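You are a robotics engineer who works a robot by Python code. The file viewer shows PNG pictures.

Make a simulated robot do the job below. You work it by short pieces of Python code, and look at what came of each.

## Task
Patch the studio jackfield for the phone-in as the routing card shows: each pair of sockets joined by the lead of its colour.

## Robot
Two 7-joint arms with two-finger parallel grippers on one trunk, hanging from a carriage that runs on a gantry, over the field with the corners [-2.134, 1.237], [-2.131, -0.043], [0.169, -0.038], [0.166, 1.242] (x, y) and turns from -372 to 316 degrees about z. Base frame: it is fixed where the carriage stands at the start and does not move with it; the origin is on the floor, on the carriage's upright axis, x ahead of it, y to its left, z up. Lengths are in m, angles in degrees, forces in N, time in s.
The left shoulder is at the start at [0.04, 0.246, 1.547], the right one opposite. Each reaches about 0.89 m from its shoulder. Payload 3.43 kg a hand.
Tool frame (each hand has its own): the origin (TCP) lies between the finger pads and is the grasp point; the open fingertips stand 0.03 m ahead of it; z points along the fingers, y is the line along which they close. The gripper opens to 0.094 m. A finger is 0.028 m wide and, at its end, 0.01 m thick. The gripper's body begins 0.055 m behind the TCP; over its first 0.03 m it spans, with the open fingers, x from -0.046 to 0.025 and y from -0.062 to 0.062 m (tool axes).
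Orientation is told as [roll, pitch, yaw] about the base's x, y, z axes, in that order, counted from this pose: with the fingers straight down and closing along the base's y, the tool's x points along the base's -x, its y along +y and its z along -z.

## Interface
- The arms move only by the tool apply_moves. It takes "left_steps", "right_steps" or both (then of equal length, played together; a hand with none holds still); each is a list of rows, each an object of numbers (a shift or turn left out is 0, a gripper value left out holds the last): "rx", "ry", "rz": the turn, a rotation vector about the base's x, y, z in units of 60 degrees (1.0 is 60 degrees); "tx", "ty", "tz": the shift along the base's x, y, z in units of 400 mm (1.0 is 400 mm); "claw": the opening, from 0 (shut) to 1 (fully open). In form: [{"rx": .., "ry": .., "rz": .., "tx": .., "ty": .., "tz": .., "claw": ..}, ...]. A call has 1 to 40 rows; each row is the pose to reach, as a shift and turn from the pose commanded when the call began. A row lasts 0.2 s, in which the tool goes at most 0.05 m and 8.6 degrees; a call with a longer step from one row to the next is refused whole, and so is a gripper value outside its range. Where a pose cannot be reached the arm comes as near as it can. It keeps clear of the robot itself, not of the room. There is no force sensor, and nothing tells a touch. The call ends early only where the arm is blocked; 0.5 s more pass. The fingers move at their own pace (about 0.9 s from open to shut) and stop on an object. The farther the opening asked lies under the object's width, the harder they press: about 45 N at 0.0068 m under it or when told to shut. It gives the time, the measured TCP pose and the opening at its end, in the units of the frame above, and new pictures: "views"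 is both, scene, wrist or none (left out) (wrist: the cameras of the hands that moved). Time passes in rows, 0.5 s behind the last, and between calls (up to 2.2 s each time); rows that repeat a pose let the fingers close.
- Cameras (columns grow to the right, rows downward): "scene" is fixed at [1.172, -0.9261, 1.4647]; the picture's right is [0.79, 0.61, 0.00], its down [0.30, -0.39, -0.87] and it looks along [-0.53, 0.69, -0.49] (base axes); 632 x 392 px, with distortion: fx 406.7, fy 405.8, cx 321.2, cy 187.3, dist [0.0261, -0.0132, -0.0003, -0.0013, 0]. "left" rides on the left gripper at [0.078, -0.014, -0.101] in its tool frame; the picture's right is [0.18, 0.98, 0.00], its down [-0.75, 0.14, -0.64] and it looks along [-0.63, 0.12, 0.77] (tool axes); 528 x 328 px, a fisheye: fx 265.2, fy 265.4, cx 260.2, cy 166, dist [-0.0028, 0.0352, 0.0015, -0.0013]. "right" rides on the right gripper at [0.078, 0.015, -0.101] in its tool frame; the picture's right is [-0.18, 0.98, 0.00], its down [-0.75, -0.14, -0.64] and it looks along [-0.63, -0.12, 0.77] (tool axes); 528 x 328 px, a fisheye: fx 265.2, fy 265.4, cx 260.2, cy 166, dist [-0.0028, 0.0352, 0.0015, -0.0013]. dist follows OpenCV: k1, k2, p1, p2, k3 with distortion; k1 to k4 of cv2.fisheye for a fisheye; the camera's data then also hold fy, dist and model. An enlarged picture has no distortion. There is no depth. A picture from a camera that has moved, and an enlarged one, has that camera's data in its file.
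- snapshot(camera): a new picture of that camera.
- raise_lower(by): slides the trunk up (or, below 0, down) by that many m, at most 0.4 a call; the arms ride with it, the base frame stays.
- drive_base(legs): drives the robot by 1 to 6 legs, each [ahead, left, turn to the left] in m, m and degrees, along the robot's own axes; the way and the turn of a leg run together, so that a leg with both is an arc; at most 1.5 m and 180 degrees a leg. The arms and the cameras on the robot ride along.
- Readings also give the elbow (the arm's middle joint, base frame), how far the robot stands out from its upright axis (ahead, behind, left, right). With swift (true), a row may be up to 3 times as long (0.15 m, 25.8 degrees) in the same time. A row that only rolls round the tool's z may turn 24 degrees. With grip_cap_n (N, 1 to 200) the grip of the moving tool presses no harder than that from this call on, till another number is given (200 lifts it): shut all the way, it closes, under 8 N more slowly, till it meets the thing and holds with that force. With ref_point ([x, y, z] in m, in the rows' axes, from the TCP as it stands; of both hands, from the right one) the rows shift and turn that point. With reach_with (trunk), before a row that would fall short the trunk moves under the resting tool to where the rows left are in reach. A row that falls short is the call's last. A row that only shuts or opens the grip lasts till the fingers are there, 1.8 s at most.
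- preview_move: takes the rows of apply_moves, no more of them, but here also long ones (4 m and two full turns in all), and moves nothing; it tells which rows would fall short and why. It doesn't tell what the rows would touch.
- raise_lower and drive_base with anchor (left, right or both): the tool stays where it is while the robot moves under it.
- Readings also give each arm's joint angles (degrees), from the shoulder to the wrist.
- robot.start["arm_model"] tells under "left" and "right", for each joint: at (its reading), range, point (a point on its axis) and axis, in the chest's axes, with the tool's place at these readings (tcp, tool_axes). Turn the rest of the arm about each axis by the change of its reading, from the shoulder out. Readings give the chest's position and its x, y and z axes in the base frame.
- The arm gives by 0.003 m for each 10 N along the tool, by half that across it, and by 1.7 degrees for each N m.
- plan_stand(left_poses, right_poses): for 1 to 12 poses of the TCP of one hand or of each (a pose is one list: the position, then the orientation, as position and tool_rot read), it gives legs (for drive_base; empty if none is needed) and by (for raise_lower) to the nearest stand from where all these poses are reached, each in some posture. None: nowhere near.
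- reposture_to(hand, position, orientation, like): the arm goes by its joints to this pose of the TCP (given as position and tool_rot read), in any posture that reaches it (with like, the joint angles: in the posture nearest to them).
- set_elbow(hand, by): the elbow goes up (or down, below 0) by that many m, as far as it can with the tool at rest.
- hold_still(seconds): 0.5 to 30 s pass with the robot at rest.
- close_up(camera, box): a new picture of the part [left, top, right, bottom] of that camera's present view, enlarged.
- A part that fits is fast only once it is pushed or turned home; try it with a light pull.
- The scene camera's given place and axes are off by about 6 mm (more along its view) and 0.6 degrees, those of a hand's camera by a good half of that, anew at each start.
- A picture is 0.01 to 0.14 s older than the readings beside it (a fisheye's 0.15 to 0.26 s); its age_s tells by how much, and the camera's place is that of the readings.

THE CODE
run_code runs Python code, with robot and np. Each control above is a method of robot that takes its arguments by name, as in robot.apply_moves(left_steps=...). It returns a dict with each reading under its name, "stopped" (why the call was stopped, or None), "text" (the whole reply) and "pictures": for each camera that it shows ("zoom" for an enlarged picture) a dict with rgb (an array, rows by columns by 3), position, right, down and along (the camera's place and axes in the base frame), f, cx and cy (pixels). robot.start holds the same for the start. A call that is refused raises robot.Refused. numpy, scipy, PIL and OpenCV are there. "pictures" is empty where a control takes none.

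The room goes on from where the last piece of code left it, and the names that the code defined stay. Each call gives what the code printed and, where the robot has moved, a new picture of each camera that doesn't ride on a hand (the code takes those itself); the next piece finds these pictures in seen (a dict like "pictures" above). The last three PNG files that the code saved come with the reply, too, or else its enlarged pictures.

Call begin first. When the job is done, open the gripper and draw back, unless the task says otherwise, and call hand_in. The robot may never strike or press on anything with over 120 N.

Request:
begin()

```text
The code runs in /workdir/runs/start0.
time_s: 0.0
left_position: [0.5847, 0.0022, 1.233]
left_tool_rot: [-0.1, 0.0, 0.0]
left_width: 0.0939
left_joint angles: [39.9, -15.2, -20.3, 69.6, 5.3, -111.9, 20.2]
left_elbow: [0.2722, 0.1464, 1.3182]
right_position: [0.2954, -0.3995, 1.3215]
right_tool_rot: [0.0, 0.0, 0.0]
right_width: 0.0942
right_joint angles: [-0.7, 113.7, -4.1, 138.2, -68.9, 12.1, 139.8]
right_elbow: [0.0712, -0.5587, 1.6826]
trunk travel left (down, up): [-0.7, 0.081]
robot x, y, heading: [0.0022, -0.0018, 0.2]
stands out: [0.635, 0.094, 0.317, 0.641]
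chest position: [-0.0004, -0.0004, 1.5476]
chest axes: [[1.0, 0.0, 0.0], [0.0, 1.0, 0.0], [0.0, 0.0, 1.0]]
at 0 s; pictures: scene
```

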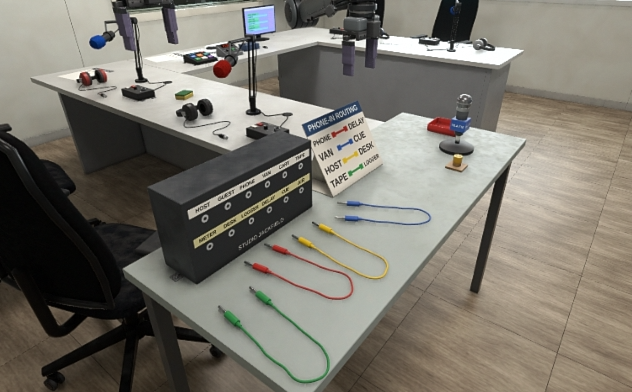

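```python
from PIL import Image
import json
print(robot.start.keys())
print(robot.start['arm_model'])
def save(p,name,scale=1):
    im=Image.fromarray(p['rgb'])
    if scale!=1: im=im.resize((int(im.width*scale),int(im.height*scale)),Image.LANCZOS)
    im.save(name)
r=robot.close_up(camera='scene',box=[290,90,400,200]); save(r['pictures']['zoom'],'card.png')
r=robot.close_up(camera='scene',box=[140,120,330,290]); save(r['pictures']['zoom'],'jack.png')
print({k:v for k,v in r['pictures']['zoom'].items() if k!='rgb'}, r['pictures']['zoom']['rgb'].shape)
r=robot.close_up(camera='scene',box=[200,180,450,392]); save(r['pictures']['zoom'],'leads.png')
print(r['text'])
```

```text
dict_keys(['stopped', 'text', 'time_s', 'left_position', 'left_tool_rot', 'left_width', 'left_joint angles', 'left_elbow', 'right_position', 'right_tool_rot', 'right_width', 'right_joint angles', 'right_elbow', 'trunk travel left (down, up)', 'robot x, y, heading', 'stands out', 'chest position', 'chest axes', 'pictures', 'arm_model'])
{'left': {'at': [39.91, -15.2, -20.34, 69.63, 5.29, -111.92, 20.21], 'range': [[-66.0, 170.0], [-23.0, 147.0], [-147.0, 147.0], [2.0, 144.0], [-84.0, 84.0], [-115.0, 115.0], [-172.0, 172.0]], 'point': [[0.04, 0.1732, 0.0], [0.04, 0.2462, 0.0], [0.1029, 0.2195, -0.0752], [0.2704, 0.1469, -0.2298], [0.5177, 0.028, -0.1536], [0.5858, 0.0029, -0.1244], [0.5858, 0.0029, -0.1794]], 'axis': [[0.0, -1.0, 0.0], [0.7671, 0.0, 0.6416], [-0.6191, 0.2622, 0.7402], [-0.4243, -0.9049, -0.0344], [-0.3503, 0.129, 0.9277], [-0.3455, -0.9384, 0.0], [0.0, 0.0, 1.0]], 'slides': [False, False, False, False, False, False, False], 'tcp': [0.5858, 0.0029, -0.3144], 'tool_axes': [[-1.0, 0.0, 0.0], [0.0, 1.0, 0.0], [0.0, 0.0, -1.0]]}, 'right': {'at': [-0.68, 113.68, -4.13, 138.2, -68.93, 12.09,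 139.77], 'range': [[-66.0, 170.0], [-23.0, 147.0], [-147.0, 147.0], [2.0, 144.0], [-84.0, 84.0], [-115.0, 115.0], [-172.0, 172.0]], 'point': [[0.04, -0.1732, 0.0], [0.04, -0.2462, 0.0], [0.0405, -0.3393, 0.0408], [0.0728, -0.5574, 0.1336], [0.2831, -0.3893, 0.0408], [0.2956, -0.3999, -0.0356], [0.2956, -0.3999, -0.0906]], 'axis': [[0.0, -1.0, 0.0], [-0.9999, 0.0, 0.0119], [0.0048, -0.9158, 0.4016], [0.0829, 0.4006, 0.9125], [0.7461, -0.632, 0.2097], [0.6463, 0.7631, 0.0003], [0.0003, 0.0001, -1.0]], 'slides': [False, False, False, False, False, False, False], 'tcp': [0.2957, -0.3999, -0.2256], 'tool_axes': [[-1.0, 0.0006, -0.0003], [0.0006, 1.0, 0.0001], [0.0003, 0.0001, -1.0]]}}
{'position': array([ 1.172 , -0.9261,  1.4647]), 'right': array([0.7933, 0.6088, 0.    ]), 'down': array([ 0.3002, -0.3912, -0.87  ]), 'along': array([-0.5296,  0.6902, -0.4931]), 'f': 930.6, 'cx': 511.9, 'cy': 154.1, 'age_s': 0.053} (389, 632, 3)
1.84 times; it has an f, cx and cy of its own
at 0 s; pictures: card.png, jack.png, leads.png
```

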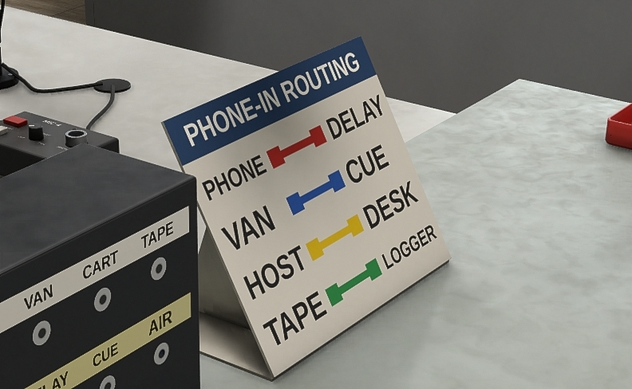

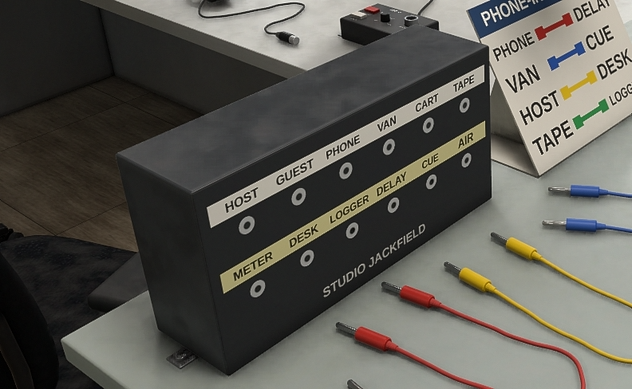

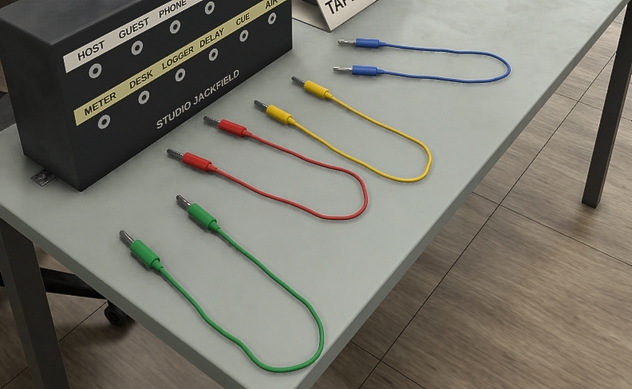

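```python
for c in ['left','right']:
    r=robot.snapshot(camera=c); p=r['pictures'][c]; save(p,c+'.png',2)
    print({k:v for k,v in p.items() if k!='rgb'})
r=robot.snapshot(camera='scene'); p=r['pictures']['scene']; save(p,'scene.png',2)
print({k:v for k,v in p.items() if k!='rgb'})
```

```text
{'position': array([ 0.5077, -0.0103,  1.3335]), 'right': array([-1.859e-01,  9.826e-01, -3.000e-04]), 'down': array([0.7539, 0.1429, 0.6413]), 'along': array([ 0.6301,  0.119 , -0.7673]), 'f': 265.2, 'cx': 260.2, 'cy': 166.0, 'fy': 265.4, 'dist': array([-0.0028,  0.0352,  0.0015, -0.0013]), 'model': 'fisheye', 'age_s': 0.237}
{'position': array([ 0.2181, -0.3845,  1.4235]), 'right': array([ 1.853e-01,  9.827e-01, -7.000e-04]), 'down': array([ 0.753 , -0.1415,  0.6426]), 'along': array([ 0.6314, -0.1197, -0.7662]), 'f': 265.2, 'cx': 260.2, 'cy': 166.0, 'fy': 265.4, 'dist': array([-0.0028,  0.0352,  0.0015, -0.0013]), 'model': 'fisheye', 'age_s': 0.194}
{'position': array([ 1.172 , -0.9261,  1.4647]), 'right': array([0.7933, 0.6088, 0.    ]), 'down': array([ 0.3002, -0.3912, -0.87  ]), 'along': array([-0.5296,  0.6902, -0.4931]), 'f': 406.7, 'cx': 321.2, 'cy': 187.3, 'fy': 405.8, 'dist': array([ 0.0261, -0.0132, -0.0003, -0.0013,  0.    ]), 'model': 'radial', 'age_s': 0.053}
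at 0 s; pictures: left.png, right.png, scene.png
```

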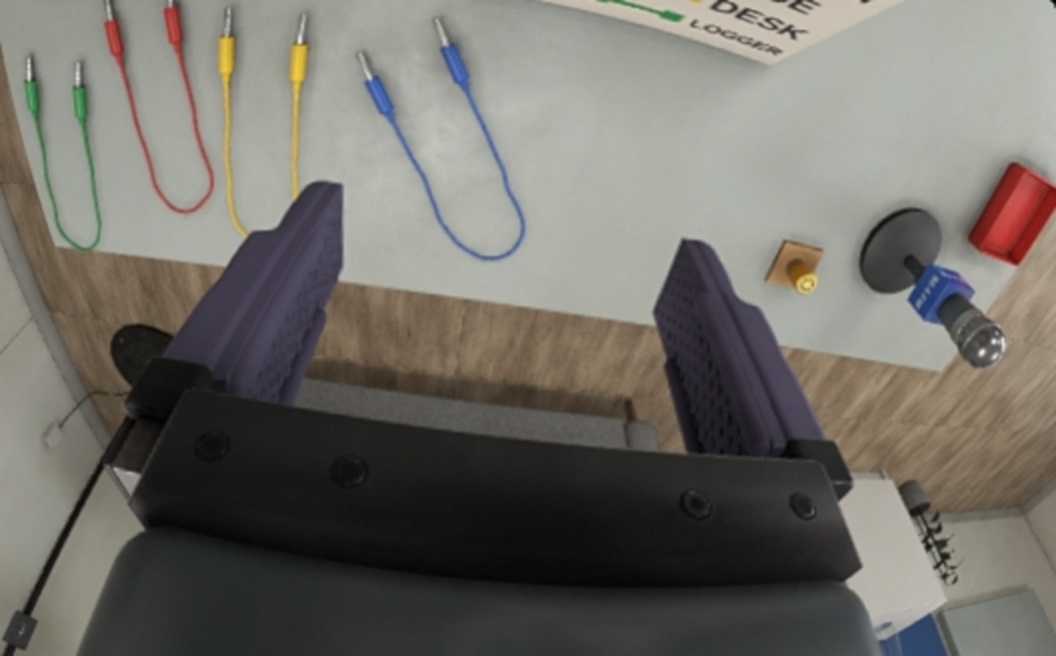

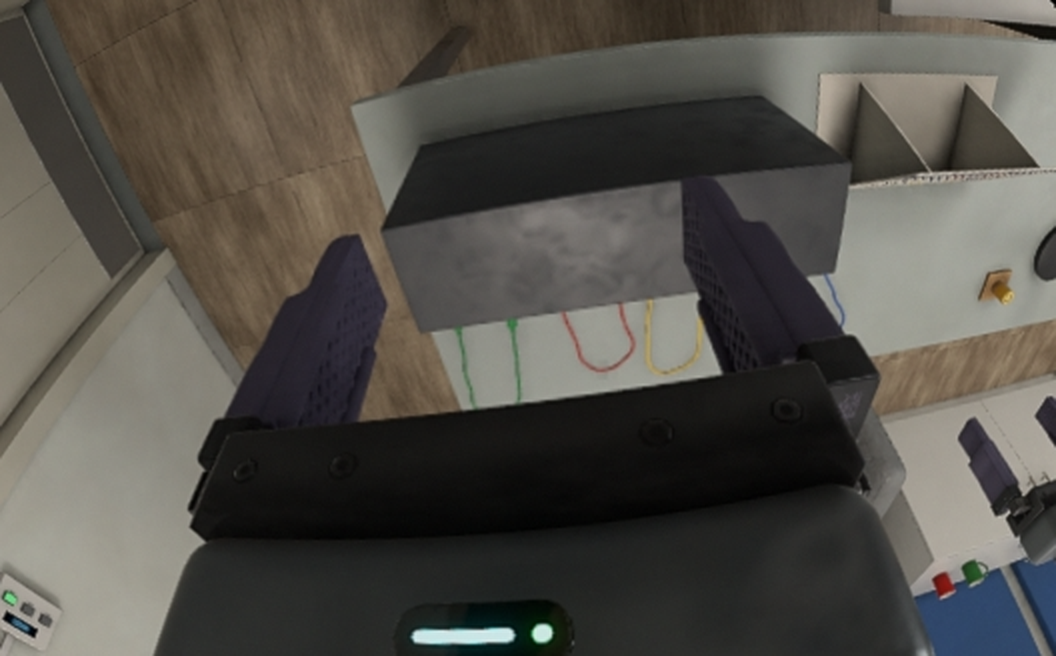

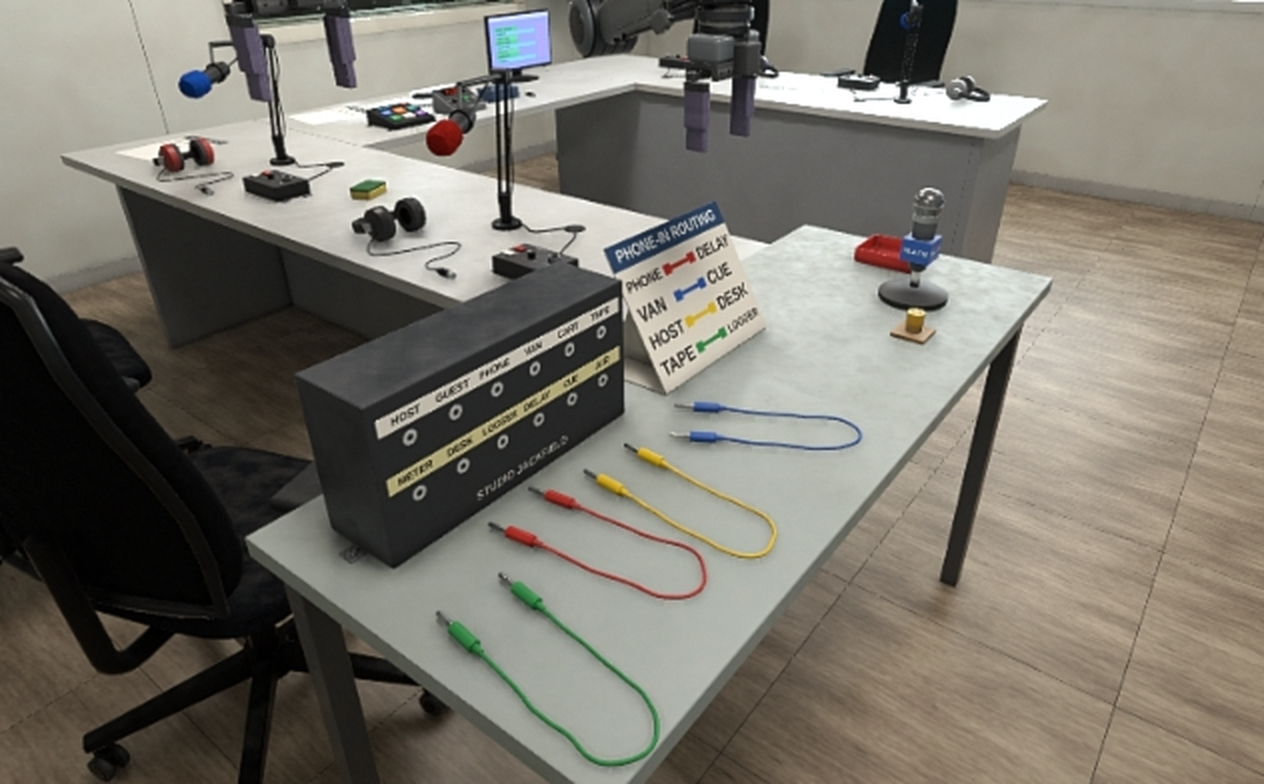

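```python
import cv2
from scipy.spatial.transform import Rotation as Rot
np.set_printoptions(precision=4,suppress=True,linewidth=150)
def ray(p,u,v):
    fy=p.get('fy',p['f'])
    K=np.array([[p['f'],0,p['cx']],[0,fy,p['cy']],[0,0,1.]])
    pt=np.array([[[u,v]]],float)
    m=p.get('model')
    if m=='fisheye':
        xd=(u-p['cx'])/p['f']; yd=(v-p['cy'])/fy; td=np.hypot(xd,yd); k=p['dist']; t=td
        for i in range(20):
            f=t*(1+k[0]*t**2+k[1]*t**4+k[2]*t**6+k[3]*t**8)-td
            t-=f/(1+3*k[0]*t**2+5*k[1]*t**4+7*k[2]*t**6+9*k[3]*t**8)
        c=np.array([np.sin(t)*xd/max(td,1e-9),np.sin(t)*yd/max(td,1e-9),np.cos(t)])
    elif m=='radial':
        n=cv2.undistortPoints(pt,K,np.array(p['dist'],float))[0,0]; c=np.array([n[0],n[1],1])
    else:
        c=np.array([(u-p['cx'])/p['f'],(v-p['cy'])/fy,1])
    d=c[0]*np.array(p['right'])+c[1]*np.array(p['down'])+c[2]*np.array(p['along'])
    return np.array(p['position'],float),d/np.linalg.norm(d)
def proj(p,X):
    X=np.array(X,float)-p['position']; c=np.array([X@p['right'],X@p['down'],X@p['along']])
    fy=p.get('fy',p['f']); m=p.get('model')
    if m=='fisheye':
        r=np.hypot(c[0],c[1]); t=np.arctan2(r,c[2]); k=p['dist']
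        td=t*(1+k[0]*t**2+k[1]*t**4+k[2]*t**6+k[3]*t**8)
        return np.array([p['cx']+p['f']*td*c[0]/max(r,1e-12),p['cy']+fy*td*c[1]/max(r,1e-12)])
    x,y=c[0]/c[2],c[1]/c[2]
    if m=='radial':
        k1,k2,p1,p2,k3=p['dist']; r2=x*x+y*y; s=1+k1*r2+k2*r2*r2+k3*r2**3
        x,y=x*s+2*p1*x*y+p2*(r2+2*x*x), y*s+p1*(r2+2*y*y)+2*p2*x*y
    return np.array([p['cx']+p['f']*x,p['cy']+fy*y])
def tri(rays):
    A=np.zeros((3,3));b=np.zeros(3)
    for o,d in rays:
        M=np.eye(3)-np.outer(d,d);A+=M;b+=M@o
    X=np.linalg.solve(A,b)
    return X,[float(np.linalg.norm(np.cross(X-o,d))) for o,d in rays]
def onplane(r,ax,val):
    o,d=r; return o+d*(val-o[ax])/d[ax]
S0=robot.snapshot(camera='scene')['pictures']['scene']
L0=robot.snapshot(camera='left')['pictures']['left']
R0=robot.snapshot(camera='right')['pictures']['right']
pl={'g1':((463,637),(32,97)),'g2':((524,594),(80,104)),'r1':((520,536),(114,38)),'r2':((560,499),(174,27)),'y1':((610,484),(226,56)),'y2':((651,457),(298,63)),'b1':((703,437),(379,96)),'b2':((706,407),(455,65))}
for k,(a,b) in pl.items():
    print(k,*tri([ray(S0,a[0]/2,a[1]/2),ray(L0,b[0]/2,b[1]/2)]))
for k,(a,b) in {'topBL':((297,373),(383,229)),'topFL':((361,410),(421,332)),'topBR':((568,263),(851,161)),'topFR':((622,280),(836,272)),'tablecorner':((247,540),(352,103))}.items():
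    print(k,*tri([ray(S0,a[0]/2,a[1]/2),ray(R0,b[0]/2,b[1]/2)]))
```

```text
g1 [ 0.6722 -0.5722  0.8287] [0.0005328822636744001, 0.0005328822636741951]
g2 [ 0.6805 -0.4926  0.8295] [0.0005440967389344846, 0.0005440967389344971]
r1 [ 0.6068 -0.4278  0.8275] [0.0013906560681342273, 0.001390656068134384]
r2 [ 0.5966 -0.3477  0.8272] [0.0014109085189824495, 0.001410908518982479]
y1 [ 0.6267 -0.2863  0.8273] [0.0015957330497136442, 0.001595733049713561]
y2 [ 0.6314 -0.2062  0.8265] [0.002269071105445234, 0.0022690711054456016]
b1 [ 0.6588 -0.1213  0.8245] [0.0023818576886447266, 0.0023818576886448883]
b2 [ 0.6178 -0.0513  0.8243] [0.0019899382525319607, 0.0019899382525317357]
topBL [ 0.407  -0.5414  1.0298] [0.0008292939440761551, 0.0008292939440760773]
topFL [ 0.5243 -0.5438  1.0288] [0.001911338318610601, 0.0019113383186106449]
topBR [ 0.4112 -0.1162  1.0212] [0.003917045183846112, 0.0039170451838462395]
topFR [ 0.5228 -0.1246  1.0301] [0.0011384868378677463, 0.001138486837867723]
tablecorner [ 0.3367 -0.6136  0.8075] [0.0010737224124555743, 0.0010737224124556027]
at 0 s; pictures: none, as the robot has not moved
```

```python
so={'HOST':(409,437),'GUEST':(456,412),'PHONE':(497,389),'VAN':(535,368),'CART':(569,349),'TAPE':(601,331),'METER':(419,492),'DESK':(462,465),'LOGGER':(502,441),'DELAY':(538,419),'CUE':(572,399),'AIR':(602,380)}
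for k,a in so.items(): print(k,onplane(ray(S0,a[0]/2,a[1]/2),0,0.524))
print(onplane(ray(S0,393/2,567/2),0,0.524),onplane(ray(S0,624/2,411/2),0,0.524))
for k,a in {'g1tip':(438,613),'g1a':(452,628),'g1b':(474,648),'g1c':(483,656),'gloop':(640,760),'r1tip':(490,524),'r1a':(506,532),'r1b':(535,541)}.items(): print(k,onplane(ray(S0,a[0]/2,a[1]/2),2,0.828))
r=robot.close_up(camera='scene',box=[205,275,285,345]); save(r['pictures']['zoom'],'z1.png',1.5)
r=robot.close_up(camera='left',box=[100,0,260,70]); save(r['pictures']['zoom'],'z2.png',1.5)
r=robot.close_up(camera='scene',box=[185,195,265,260]); save(r['pictures']['zoom'],'z3.png',1.5)
```

```text
HOST [ 0.524  -0.4967  0.9701]
GUEST [ 0.524  -0.4307  0.9692]
PHONE [ 0.524  -0.3669  0.9698]
VAN [ 0.524  -0.3021  0.97  ]
CART [ 0.524  -0.2388  0.9705]
TAPE [ 0.524  -0.174   0.9712]
METER [ 0.524  -0.4958  0.8948]
DESK [ 0.524  -0.4322  0.8957]
LOGGER [ 0.524  -0.3674  0.895 ]
DELAY [ 0.524  -0.3036  0.8949]
CUE [ 0.524  -0.2379  0.8936]
AIR [ 0.524  -0.1748  0.8945]
[ 0.524  -0.5451  0.8188] [ 0.524  -0.1267  0.8191]
g1tip [ 0.6269 -0.5655  0.828 ]
g1a [ 0.6542 -0.5703  0.828 ]
g1b [ 0.6916 -0.5745  0.828 ]
g1c [ 0.7062 -0.576   0.828 ]
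gloop [ 0.8975 -0.5714  0.828 ]
r1tip [ 0.5648 -0.4341  0.828 ]
r1a [ 0.5905 -0.4327  0.828 ]
r1b [ 0.6288 -0.4234  0.828 ]
at 0 s; pictures: z1.png, z2.png, z3.png
```

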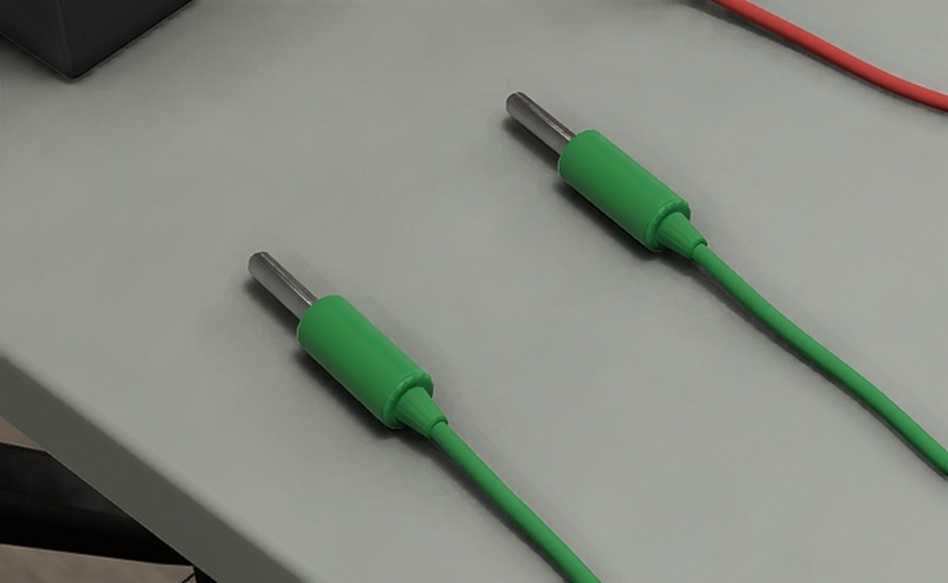

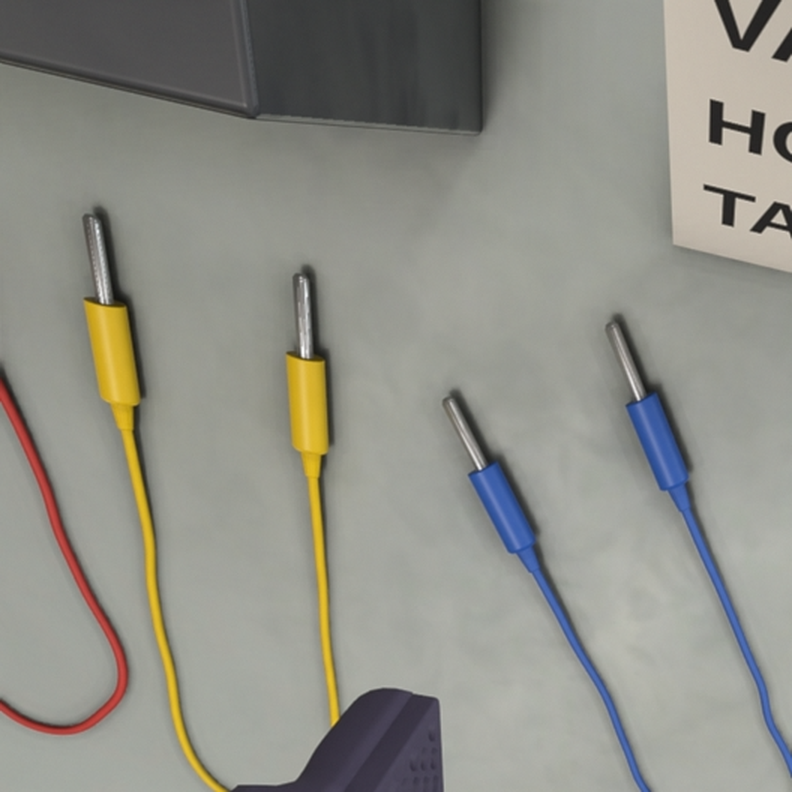

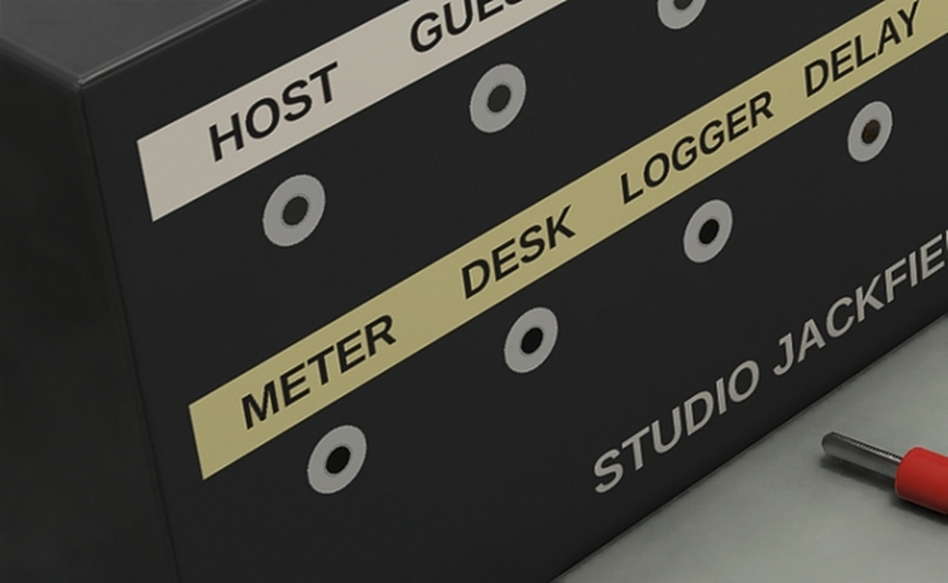

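```python
import time
from scipy.optimize import least_squares
AM=robot.start['arm_model']
R_ref=np.diag([-1.,1,-1])
def rpy2R(rpy): return Rot.from_euler('xyz',rpy,degrees=True).as_matrix()@R_ref
def R2rpy(R): return Rot.from_matrix(R@R_ref.T).as_euler('xyz',degrees=True)
def fk(hand,q,full=False):
    m=AM[hand]; R=np.eye(3); t=np.zeros(3); pts=[]
    for i in range(7):
        a=np.array(m['axis'][i]); a=a/np.linalg.norm(a); p=np.array(m['point'][i])
        pts.append(R@p+t)
        Ri=Rot.from_rotvec(a*np.radians(q[i]-m['at'][i])).as_matrix()
        t=R@(p-Ri@p)+t; R=R@Ri
    P=R@np.array(m['tcp'])+t; RR=R@np.array(m['tool_axes']).T
    return (P,RR,pts) if full else (P,RR)
def toolR(theta,yaw=0,roll=0,flip=True):
    # plug axis points to -x at yaw 0; hand leans back by theta; flip: camera away from the panel
    R=Rot.from_euler('z',180 if flip else 0,degrees=True).as_matrix()@R_ref
    R=Rot.from_euler('y',theta,degrees=True).as_matrix()@R
    R=Rot.from_euler('x',roll,degrees=True).as_matrix()@R
    return Rot.from_euler('z',yaw,degrees=True).as_matrix()@R
print(toolR(30),R2rpy(toolR(30)))
def ik(hand,P,R,stand,q0,w=0.002):
    x,y,h,z=stand; Rc=Rot.from_euler('z',h,degrees=True).as_matrix()
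    Pc=Rc.T@(np.array(P)-[x,y,z]); Rl=Rc.T@R
    rg=np.array(AM[hand]['range']); mid=rg.mean(1); half=(rg[:,1]-rg[:,0])/2
    def f(q):
        p,r=fk(hand,q)
        return np.r_[(p-Pc)*5,Rot.from_matrix(r@Rl.T).as_rotvec(),w*((q-mid)/half)**3]
    s=least_squares(f,np.clip(q0,rg[:,0]+.1,rg[:,1]-.1),bounds=(rg[:,0],rg[:,1]),x_scale=50,max_nfev=60)
    q=s.x; err=np.linalg.norm(s.fun[:6]); marg=np.min(np.minimum(q-rg[:,0],rg[:,1]-q))
    pts=[Rc@p+[x,y,z] for p in fk(hand,q,True)[2]]
    return q,err,marg,pts
def tcp_for(G,R,d=0.02): return np.array(G)-R[:,2]*d
targets={'g1':(0.68,-0.572,0.828),'r2':(0.60,-0.348,0.828),'b2':(0.62,-0.05,0.828),'DESK':(0.55,-0.432,0.895),'CUE':(0.55,-0.238,0.895),'HOST':(0.55,-0.496,0.97),'TAPE':(0.55,-0.174,0.97)}
for flip in (True,False):
    R=toolR(30 if flip else 45,flip=flip)
    ps=[list(tcp_for(g,R))+list(R2rpy(R)) for g in targets.values()]
    r=robot.plan_stand(right_poses=ps); print(flip,r['text'])
```

```text
[[ 0.866 -0.    -0.5  ]
 [-0.    -1.     0.   ]
 [-0.5    0.    -0.866]] [  0. -30. 180.]
True legs: [[0.169, -0.0344, 0.0], [0.0, 0.0, 15.0]]
by: -0.4
False legs: [[0.169, -0.0344, 0.0], [0.0, 0.0, 30.0]]
by: -0.5
at 0 s; pictures: scene
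```

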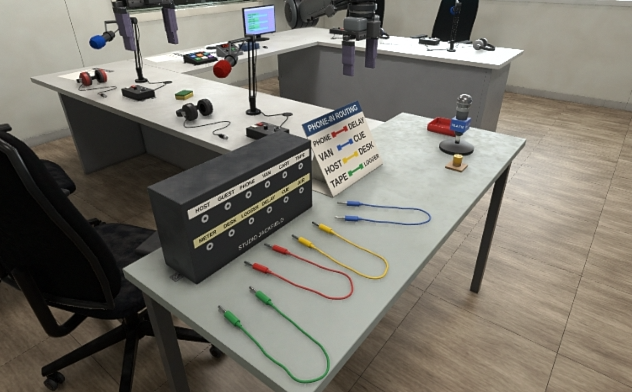

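```python
rng=np.random.default_rng(0)
def best_ik(hand,P,R,stand,n=8):
    rg=np.array(AM[hand]['range']); out=[]
    for i in range(n):
        q,e,m,pts=ik(hand,P,R,stand,rng.uniform(rg[:,0],rg[:,1]))
        if e<3e-3: out.append((m,q,pts))
    out.sort(key=lambda a:-a[0]); return out
t0=time.time()
R=toolR(30)
for h,z in [(15,1.3),(35,1.3),(35,1.4),(55,1.4)]:
    st=(0.16,-0.03,h,z)
    print(st)
    o=best_ik('right',tcp_for(targets['DESK'],R),R,st,10)
    seen_q=[]
    for m,q,pts in o:
        if any(np.abs(q-s).max()<10 for s in seen_q): continue
        seen_q.append(q); print('  ',round(m),q.round(0),'elbow',pts[3].round(2))
print(time.time()-t0)
```

```text
(0.16, -0.03, 15, 1.3)
   21 [ 97.   3. 126.  99.  56.  32.   5.] elbow [ 0.6  -0.21  1.32]
   9 [-57. 131.  -1. 101. -44.  35. -42.] elbow [ 0.53 -0.45  1.4 ]
   2 [  99.   72. -132.   94.  -82.   18.  -58.] elbow [ 0.47 -0.53  1.3 ]
(0.16, -0.03, 35, 1.3)
   35 [ -8. 112. -54. 108. -48.  26. -50.] elbow [ 0.55 -0.46  1.4 ]
(0.16, -0.03, 35, 1.4)
   28 [ -9.  93. -50.  93. -56.  18. -57.] elbow [ 0.54 -0.48  1.39]
   16 [ 76.  28. 131.  93.  58.  17.   4.] elbow [ 0.66 -0.2   1.31]
   10 [-56. 106. -20.  96. -34.  25. -46.] elbow [ 0.59 -0.43  1.42]
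   8 [ 88.  37. 139.  96.  39.  24.  -6.] elbow [ 0.67 -0.24  1.37]
(0.16, -0.03, 55, 1.4)
   48 [-14.  99. -90.  96.  -5.  27. -39.] elbow [ 0.67 -0.33  1.42]
   33 [135.  79. 114.  96.   5.  27. -34.] elbow [ 0.68 -0.3   1.42]
   29 [  22.  101. -118.   96.  -16.   26.  -45.] elbow [ 0.65 -0.35  1.43]
   10 [  51.  106. -137.   95.  -29.   24.  -53.] elbow [ 0.62 -0.39  1.43]
   9 [ 98.  73. 138.  96.  23.  26. -24.] elbow [ 0.7  -0.26  1.39]
4.0768349170684814
at 0 s; pictures: none, as the robot has not moved
```

```python
T2=dict(targets); T2['far']=(0.8,-0.35,0.83); T2['high']=(0.68,-0.35,1.08)
for h,z in [(45,1.3),(45,1.36),(55,1.3),(55,1.36),(65,1.33)]:
    st=(0.16,-0.03,h,z); print(st)
    for k,g in T2.items():
        q,e,m,pts=ik('right',tcp_for(g,R),R,st,[-14,99,-80,96,-5,27,-39])
        print('  ',k,round(e,3),round(m),q.round(0),'elbow',pts[3].round(2))
```

```text
(0.16, -0.03, 45, 1.3)
   g1 0.043 0 [-66.  97. -26.  58. -26.  54. -58.] elbow [ 0.63 -0.39  1.29]
   r2 0.0 38 [ -5. 101. -58. 101. -46.  24. -44.] elbow [ 0.62 -0.4   1.34]
   b2 0.0 14 [ 64.  66. -96.  97. -70.  15. -17.] elbow [ 0.68 -0.28  1.22]
   DESK 0.0 31 [  3. 116. -81. 110. -33.  28. -49.] elbow [ 0.59 -0.4   1.42]
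   CUE 0.0 19 [ -4. 108. -47. 125. -49.  18. -23.] elbow [ 0.61 -0.39  1.38]
   HOST 0.0 21 [  6. 126. -89. 107. -35.  37. -59.] elbow [ 0.56 -0.39  1.47]
   TAPE 0.0 11 [ -5. 114. -31. 133. -53.  25. -10.] elbow [ 0.61 -0.37  1.42]
   far 0.143 0 [-66. 116. -13.  70. -24.  51. -34.] elbow [ 0.68 -0.29  1.33]
   high 0.0 14 [ -1. 133. -50. 105. -59.  53. -52.] elbow [ 0.57 -0.34  1.51]
(0.16, -0.03, 45, 1.36)
   g1 0.0 27 [  22.   72. -114.   29.  -40.   63.  -71.] elbow [ 0.61 -0.37  1.23]
   r2 0.0 34 [  3.  90. -64.  91. -50.  20. -48.] elbow [ 0.61 -0.4   1.33]
   b2 0.0 17 [ 54.  61. -91.  88. -67.  12. -22.] elbow [ 0.67 -0.26  1.25]
   DESK 0.0 41 [ -3. 106. -78. 103. -30.  25. -48.] elbow [ 0.61 -0.4   1.43]
   CUE 0.0 28 [ -4.  96. -48. 116. -53.  12. -28.] elbow [ 0.62 -0.4   1.37]
   HOST 0.0 30 [ -1. 117. -87. 103. -26.  34. -55.] elbow [ 0.59 -0.4   1.49]
   TAPE 0.0 17 [-19. 105. -22. 127. -54.  18. -13.] elbow [ 0.63 -0.37  1.42]
   far 0.0 5 [  58.   56. -142.   27.  -53.   67.  -61.] elbow [ 0.67 -0.25  1.23]
   high 0.0 21 [ -5. 126. -50. 103. -54.  48. -48.] elbow [ 0.59 -0.35  1.54]
(0.16, -0.03, 55, 1.3)
   g1 0.0 42 [-24.  87. -95.  50.  19.  60. -26.] elbow [ 0.65 -0.35  1.26]
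   r2 0.0 41 [ -4. 106. -81. 103. -23.  28. -37.] elbow [ 0.66 -0.32  1.36]
   b2 0.0 19 [ 43.  81. -79. 105. -65.  14. -16.] elbow [ 0.69 -0.28  1.24]
   DESK 0.0 31 [-12. 116. -95. 109.  -3.  30. -42.] elbow [ 0.66 -0.3   1.42]
   CUE 0.0 17 [ 11. 115. -77. 127. -36.  18. -26.] elbow [ 0.64 -0.33  1.41]
   HOST 0.0 26 [ -19.  121. -105.  106.   11.   40.  -44.] elbow [ 0.66 -0.28  1.44]
   TAPE 0.0 7 [ 22. 120. -66. 137. -50.  23. -15.] elbow [ 0.61 -0.35  1.44]
   far 0.039 0 [-66. 105. -20.  64. -23.  57. -37.] elbow [ 0.7  -0.26  1.3 ]
   high 0.0 11 [ 11. 136. -72. 106. -55.  53. -55.] elbow [ 0.58 -0.31  1.52]
(0.16, -0.03, 55, 1.36)
   g1 0.0 32 [-22.  75. -82.  34. -11.  64. -49.] elbow [ 0.62 -0.35  1.25]
   r2 0.0 50 [ -6.  96. -78.  94. -24.  26. -38.] elbow [ 0.67 -0.33  1.36]
   b2 0.0 25 [ 42.  74. -85.  95. -59.  13. -20.] elbow [ 0.69 -0.25  1.27]
   DESK 0.0 41 [-13. 106. -92. 102.  -4.  28. -40.] elbow [ 0.67 -0.32  1.42]
   CUE 0.0 25 [  2. 105. -73. 119. -32.  14. -26.] elbow [ 0.66 -0.32  1.42]
   HOST 0.0 34 [ -18.  113. -102.  101.    9.   36.  -42.] elbow [ 0.66 -0.3   1.46]
   TAPE 0.0 13 [ 12. 112. -65. 131. -44.  17. -16.] elbow [ 0.65 -0.33  1.46]
   far 0.0 26 [  44.   69. -121.   32.  -55.   61.  -65.] elbow [ 0.69 -0.24  1.24]
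   high 0.0 18 [ 10. 129. -75. 105. -49.  47. -50.] elbow [ 0.6  -0.32  1.55]
(0.16, -0.03, 65, 1.33)
   g1 0.0 12 [-54.  65. -63.  27.  24.  68. -23.] elbow [ 0.61 -0.34  1.22]
   r2 0.0 46 [-16. 100. -92.  98.   4.  29. -29.] elbow [ 0.71 -0.24  1.35]
   b2 0.0 37 [  7.  90. -59. 106. -47.  16. -15.] elbow [ 0.72 -0.22  1.3 ]
   DESK 0.0 41 [ -25.  101. -106.  101.   25.   28.  -31.] elbow [ 0.71 -0.23  1.37]
   CUE 0.0 20 [ -6. 113. -87. 124.  -9.  17. -25.] elbow [ 0.7  -0.22  1.44]
   HOST 0.0 29 [ -31.  101. -118.   95.   45.   34.  -29.] elbow [ 0.71 -0.23  1.37]
   TAPE 0.0 8 [ 19. 125. -86. 136. -33.  19. -20.] elbow [ 0.64 -0.27  1.49]
   far 0.0 43 [ -4.  85. -78.  49. -41.  59. -55.] elbow [ 0.71 -0.24  1.27]
   high 0.0 12 [-20. 135. -99. 107.  15.  55. -27.] elbow [ 0.67 -0.14  1.53]
at 0 s; pictures: none, as the robot has not moved
```

```python
for zt in (0.72,0.76,0.82):
    print(zt,'redboom base',onplane(ray(S0,253,112),2,zt),'blueboom base',onplane(ray(S0,141,80),2,zt),'desk edge',onplane(ray(S0,235,152),2,zt))
for k,a in {'micbase':(456,147),'tray':(441,131),'card_bl':(334,197),'card_br':(383,164),'tab_far':(526,139),'tab_farback':(402,113),'tab_front':(318,391)}.items(): print(k,onplane(ray(S0,*a),2,0.819))
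print('mic top',tri([ray(S0,464,97),ray(L0,492,175)]))
print('card top',tri([ray(S0,302,125),ray(R0,425,93)]))
r=robot.close_up(camera='scene',box=[60,0,400,150]); save(r['pictures']['zoom'],'z1.png',2)
r=robot.close_up(camera='scene',box=[315,0,415,90]); save(r['pictures']['zoom'],'z2.png',1.5)
r=robot.close_up(camera='scene',box=[255,190,295,220]); save(r['pictures']['zoom'],'z3.png',1.5)
```

```text
0.72 redboom base [-0.4381  0.556   0.72  ] blueboom base [-1.5198  0.5512  0.72  ] desk edge [-0.1181  0.1357  0.72  ]
0.76 redboom base [-0.3516  0.4764  0.76  ] blueboom base [-1.3753  0.4719  0.76  ] desk edge [-0.0488  0.0787  0.76  ]
0.82 redboom base [-0.2219  0.357   0.82  ] blueboom base [-1.1584  0.3528  0.82  ] desk edge [ 0.0551 -0.0068  0.82  ]
micbase [0.701  0.5503 0.819 ]
tray [0.5867 0.6739 0.819 ]
card_bl [ 0.547  -0.0466  0.819 ]
card_br [0.5509 0.247  0.819 ]
tab_far [0.8951 0.7983 0.819 ]
tab_farback [0.3466 0.7798 0.819 ]
tab_front [ 0.9035 -0.5848  0.819 ]
mic top (array([0.7012, 0.5337, 1.0191]), [0.0030503317815705096, 0.0030503317815701865])
card top (array([ 0.4466, -0.0983,  1.0295]), [0.02322040110422767, 0.023220401104227743])
at 0 s; pictures: z1.png, z2.png, z3.png
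```

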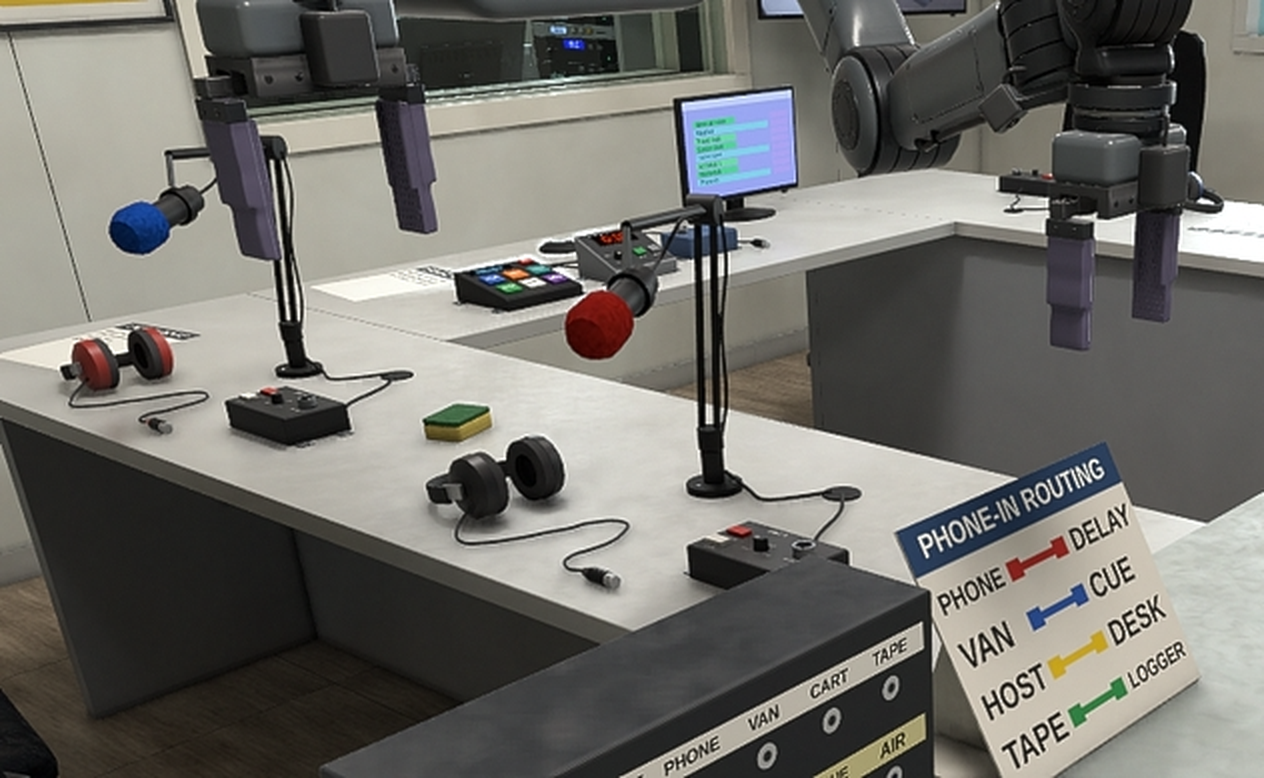

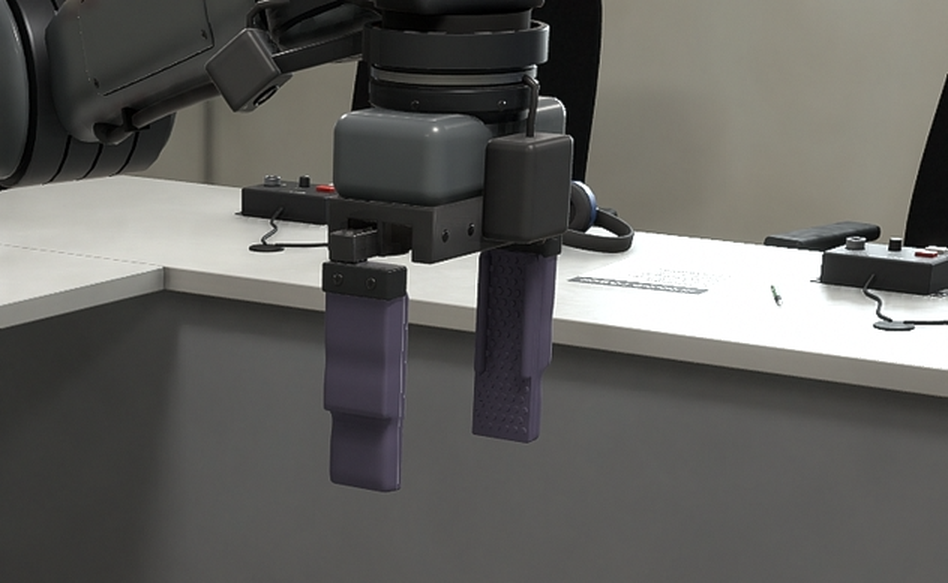

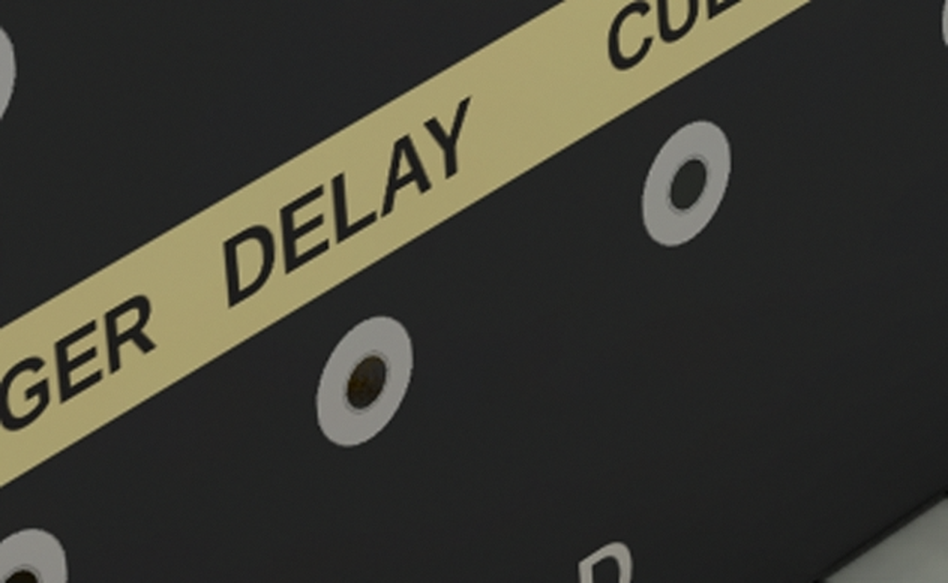

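```python
r=robot.drive_base(legs=[[0.155,-0.028,0],[0,0,52]]); print(r['text'])
```

```text
time_s: 3.8
left_position: [0.5064, 0.4406, 1.2319]
left_tool_rot: [0.0, -0.1, 52.8]
left_width: 0.0939
left_joint angles: [39.9, -15.2, -20.3, 69.6, 5.3, -111.9, 20.2]
left_elbow: [0.2003, 0.2749, 1.318]
right_position: [0.6521, -0.0355, 1.3223]
right_tool_rot: [0.1, 0.0, 52.8]
right_width: 0.0942
right_joint angles: [-0.7, 113.7, -4.1, 138.2, -68.9, 12.1, 139.8]
right_elbow: [0.6446, -0.3093, 1.6791]
trunk travel left (down, up): [-0.7, 0.081]
robot x, y, heading: [0.1539, -0.0259, 52.7]
stands out: [0.635, 0.094, 0.317, 0.641]
chest position: [0.1548, -0.0279, 1.5481]
chest axes: [[0.6046, 0.7965, 0.0], [-0.7965, 0.6046, 0.0], [0.0, 0.0, 1.0]]
at 4 s; pictures: scene
```

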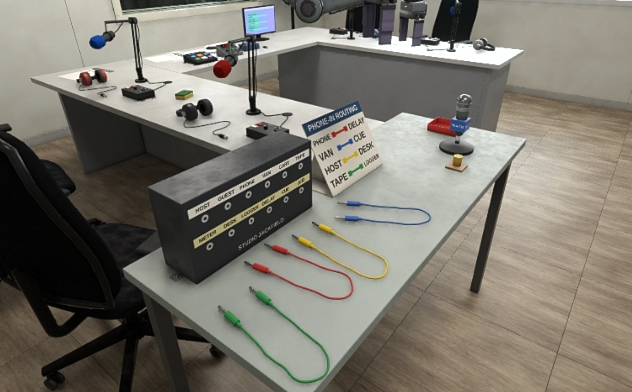

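```python
ST=(0.1548,-0.0279,52.8,1.548)
P=np.array([0.70,-0.33,1.23])
q,e,m,pts=ik('right',P,toolR(30),ST,[-14,99,-80,96,-5,27,-39]); print(q,e,m)
r=robot.reposture_to(hand='right',position=list(P),orientation=list(R2rpy(toolR(30))),like=list(q)); print(r['text'])
```

```text
[  1.0849 120.0308 -65.1611 100.3966 -46.3075  44.2166 -45.2842] 7.879202558453586e-07 26.96915054264221
time_s: 8.0
left_position: [0.5062, 0.4407, 1.2317]
left_tool_rot: [0.0, -0.1, 52.8]
left_width: 0.0939
left_joint angles: [39.8, -15.2, -20.3, 69.5, 5.3, -111.8, 20.2]
left_elbow: [0.2005, 0.276, 1.3158]
right_position: [0.7008, -0.3295, 1.2302]
right_tool_rot: [0.2, -29.9, -179.9]
right_width: 0.0942
right_joint angles: [0.4, 120.6, -65.2, 100.9, -45.1, 44.1, -44.7]
right_elbow: [0.6269, -0.317, 1.6947]
trunk travel left (down, up): [-0.7, 0.081]
robot x, y, heading: [0.1539, -0.0259, 52.7]
stands out: [0.635, 0.094, 0.316, 0.748]
chest position: [0.1552, -0.0284, 1.5473]
chest axes: [[0.6044, 0.7967, -0.0001], [-0.7967, 0.6044, 0.0], [0.0, 0.0001, 1.0]]
at 8 s; pictures: scene
```

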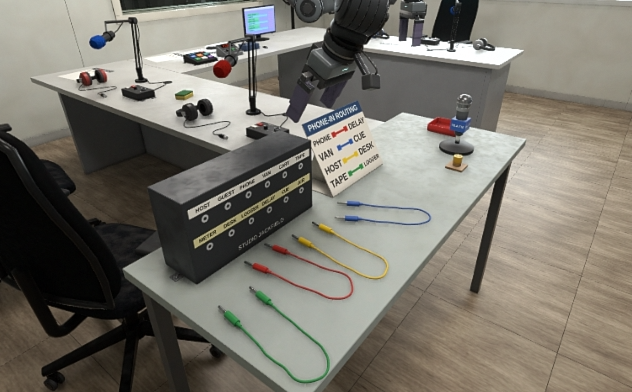

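```python
r=robot.raise_lower(by=-0.18); print(r['text'])
LAST=r
p=robot.snapshot(camera='right')['pictures']['right']; save(p,'right.png',2)
p=robot.snapshot(camera='left')['pictures']['left']; save(p,'left.png',2)
```

```text
time_s: 10.7
left_position: [0.5061, 0.4401, 1.0539]
left_tool_rot: [0.0, -0.1, 52.8]
left_width: 0.0939
left_joint angles: [39.8, -15.2, -20.2, 69.7, 4.9, -111.9, 20.5]
left_elbow: [0.2034, 0.272, 1.1366]
right_position: [0.6989, -0.3289, 1.0495]
right_tool_rot: [0.2, -29.7, 180.1]
right_width: 0.0942
right_joint angles: [1.1, 120.4, -65.3, 101.0, -45.8, 43.8, -44.8]
right_elbow: [0.6266, -0.321, 1.5132]
trunk travel left (down, up): [-0.52, 0.261]
robot x, y, heading: [0.1539, -0.0259, 52.7]
stands out: [0.635, 0.094, 0.317, 0.748]
chest position: [0.1566, -0.0273, 1.3688]
chest axes: [[0.6044, 0.7967, 0.0], [-0.7967, 0.6044, 0.0], [0.0, 0.0, 1.0]]
at 11 s; pictures: scene, right.png, left.png
```

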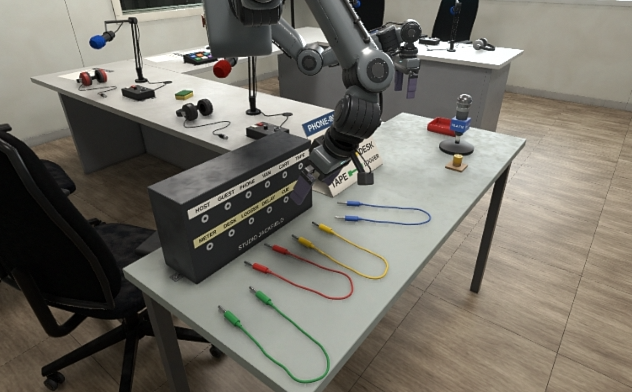

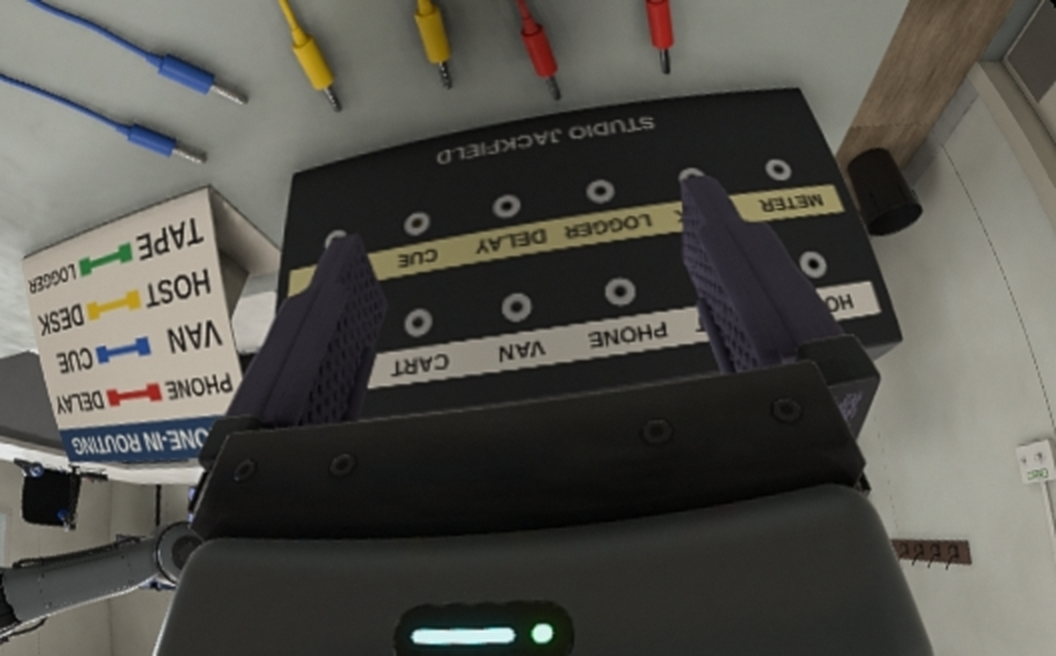

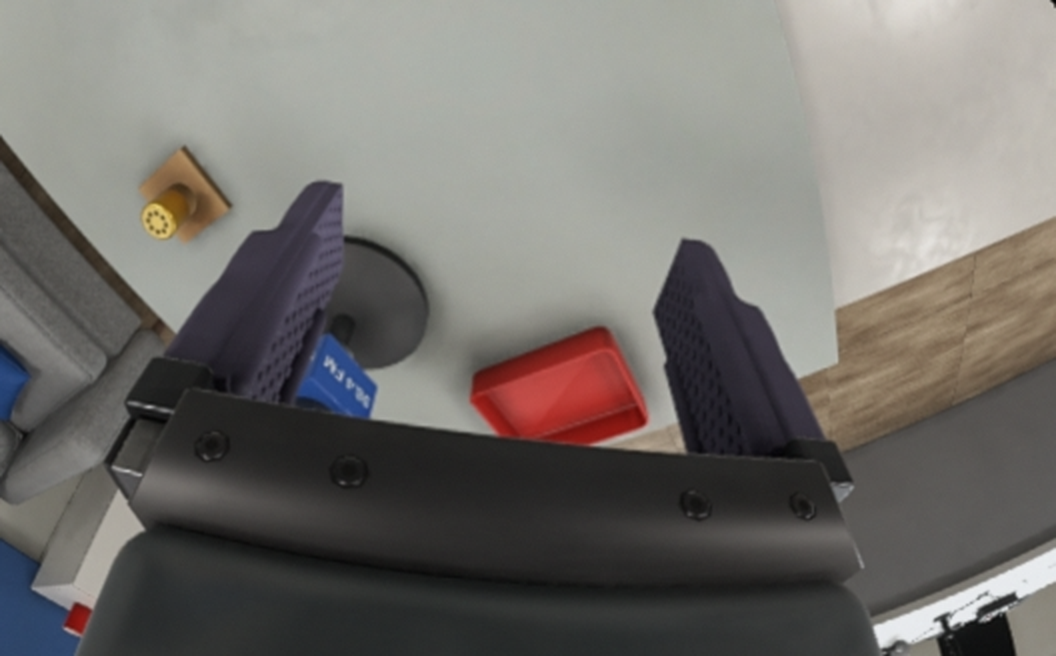

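```python
CMD={'right':[np.array([0.70,-0.33,1.05]),toolR(30)]}
def meas(r,hand='right'): return np.array(r[hand+'_position']),rpy2R(r[hand+'_tool_rot'])
def goto(P=None,R=None,claw=None,hand='right',step=0.025,astep=5,hold=1,verbose=True,via=None,**kw):
    global LAST
    P0,R0_=CMD[hand]
    wps=(via or [])+[(P,R)]
    rows=[];Pa,Ra=P0,R0_
    for Pb,Rb in wps:
        Pb=Pa if Pb is None else np.array(Pb,float); Rb=Ra if Rb is None else Rb
        rv=Rot.from_matrix(Rb@Ra.T).as_rotvec()
        n=max(1,int(np.ceil(max(np.linalg.norm(Pb-Pa)/step,np.degrees(np.linalg.norm(rv))/astep)-1e-6)))
        for i in range(1,n+1):
            rows.append((Pa+(Pb-Pa)*i/n,Rot.from_rotvec(rv*i/n).as_matrix()@Ra))
        Pa,Ra=Pb,Rb
    rows+= [rows[-1]]*hold
    while rows:
        ch,rows=rows[:40],rows[40:]
        P0,R0_=CMD[hand]; st=[]
        for p,rr in ch:
            t=(p-P0)/0.4; v=np.degrees(Rot.from_matrix(rr@R0_.T).as_rotvec())/60
            d=dict(tx=float(t[0]),ty=float(t[1]),tz=float(t[2]),rx=float(v[0]),ry=float(v[1]),rz=float(v[2]))
            if claw is not None: d['claw']=float(claw)
            st.append(d)
        r=robot.apply_moves(**{hand+'_steps':st},**kw); LAST=r
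        CMD[hand]=[ch[-1][0].copy(),ch[-1][1].copy()]
        if r['stopped']:
            print('STOPPED',r['stopped']); print(r['text']); CMD[hand]=list(meas(r,hand)); raise RuntimeError('stopped')
    Pm,Rm=meas(r,hand)
    if verbose: print('t',r['time_s'],'pos',Pm,'err mm',((Pm-CMD[hand][0])*1000).round(1),'rot err',np.degrees(Rot.from_matrix(Rm@CMD[hand][1].T).as_rotvec()).round(2),'w',r[hand+'_width'],'q',np.round(r[hand+'_joint angles']).astype(int),'chest z',r['chest position'][2])
    return r
def snap(c): return robot.snapshot(camera=c)['pictures'][c]
def zoomat(c,uv,hw,hh=None):
    W,H=(632,392) if c=='scene' else (528,328); hh=hh or hw
    u=min(max(uv[0],hw),W-hw); v=min(max(uv[1],hh),H-hh)
    return robot.close_up(camera=c,box=[int(round(u-hw)),int(round(v-hh)),int(round(u+hw)),int(round(v+hh))])['pictures']['zoom']
names=[['METER','DESK','LOGGER','DELAY','CUE','AIR'],['HOST','GUEST','PHONE','VAN','CART','TAPE']]
SOCK={names[j][i]:np.array([0.524,-0.496+0.0644*i,0.895+0.075*j]) for j in range(2) for i in range(6)}
p=snap('right')
z=zoomat('right',proj(p,SOCK['DELAY']),30); save(z,'z1.png'); print({k:v for k,v in z.items() if k!='rgb'},z['rgb'].shape,proj(z,SOCK['DELAY']))
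print({k:v for k,v in p.items() if k!='rgb'})
print(robot.hold_still(seconds=0.5)['text'])
```

```text
{'position': array([ 0.8174, -0.3444,  1.1006]), 'right': array([-0.1578, -0.983 ,  0.0941]), 'down': array([-0.3365,  0.1431,  0.9307]), 'along': array([-0.9284,  0.1152, -0.3534]), 'f': 1969.7, 'cx': 343.9, 'cy': 757.4, 'age_s': 0.179} (528, 528, 3) [265.4077 269.4292]
{'position': array([ 0.8174, -0.3444,  1.1006]), 'right': array([-0.1578, -0.983 ,  0.0941]), 'down': array([-0.3365,  0.1431,  0.9307]), 'along': array([-0.9284,  0.1152, -0.3534]), 'f': 265.2, 'cx': 260.2, 'cy': 166.0, 'fy': 265.4, 'dist': array([-0.0028,  0.0352,  0.0015, -0.0013]), 'model': 'fisheye', 'age_s': 0.179}
time_s: 11.2
left_position: [0.5059, 0.4401, 1.0535]
left_tool_rot: [0.0, -0.1, 52.8]
left_width: 0.0939
left_joint angles: [39.8, -15.2, -20.2, 69.7, 4.9, -111.9, 20.5]
left_elbow: [0.2034, 0.272, 1.1366]
right_position: [0.699, -0.3289, 1.0495]
right_tool_rot: [0.2, -29.7, 180.1]
right_width: 0.0942
right_joint angles: [1.1, 120.4, -65.3, 100.9, -45.8, 43.8, -44.9]
right_elbow: [0.6266, -0.321, 1.5132]
trunk travel left (down, up): [-0.52, 0.261]
robot x, y, heading: [0.1539, -0.0259, 52.7]
stands out: [0.635, 0.094, 0.317, 0.748]
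chest position: [0.1566, -0.0273, 1.3687]
chest axes: [[0.6044, 0.7967, 0.0], [-0.7967, 0.6044, 0.0], [0.0, 0.0, 1.0]]
at 11 s; pictures: scene, z1.png
```

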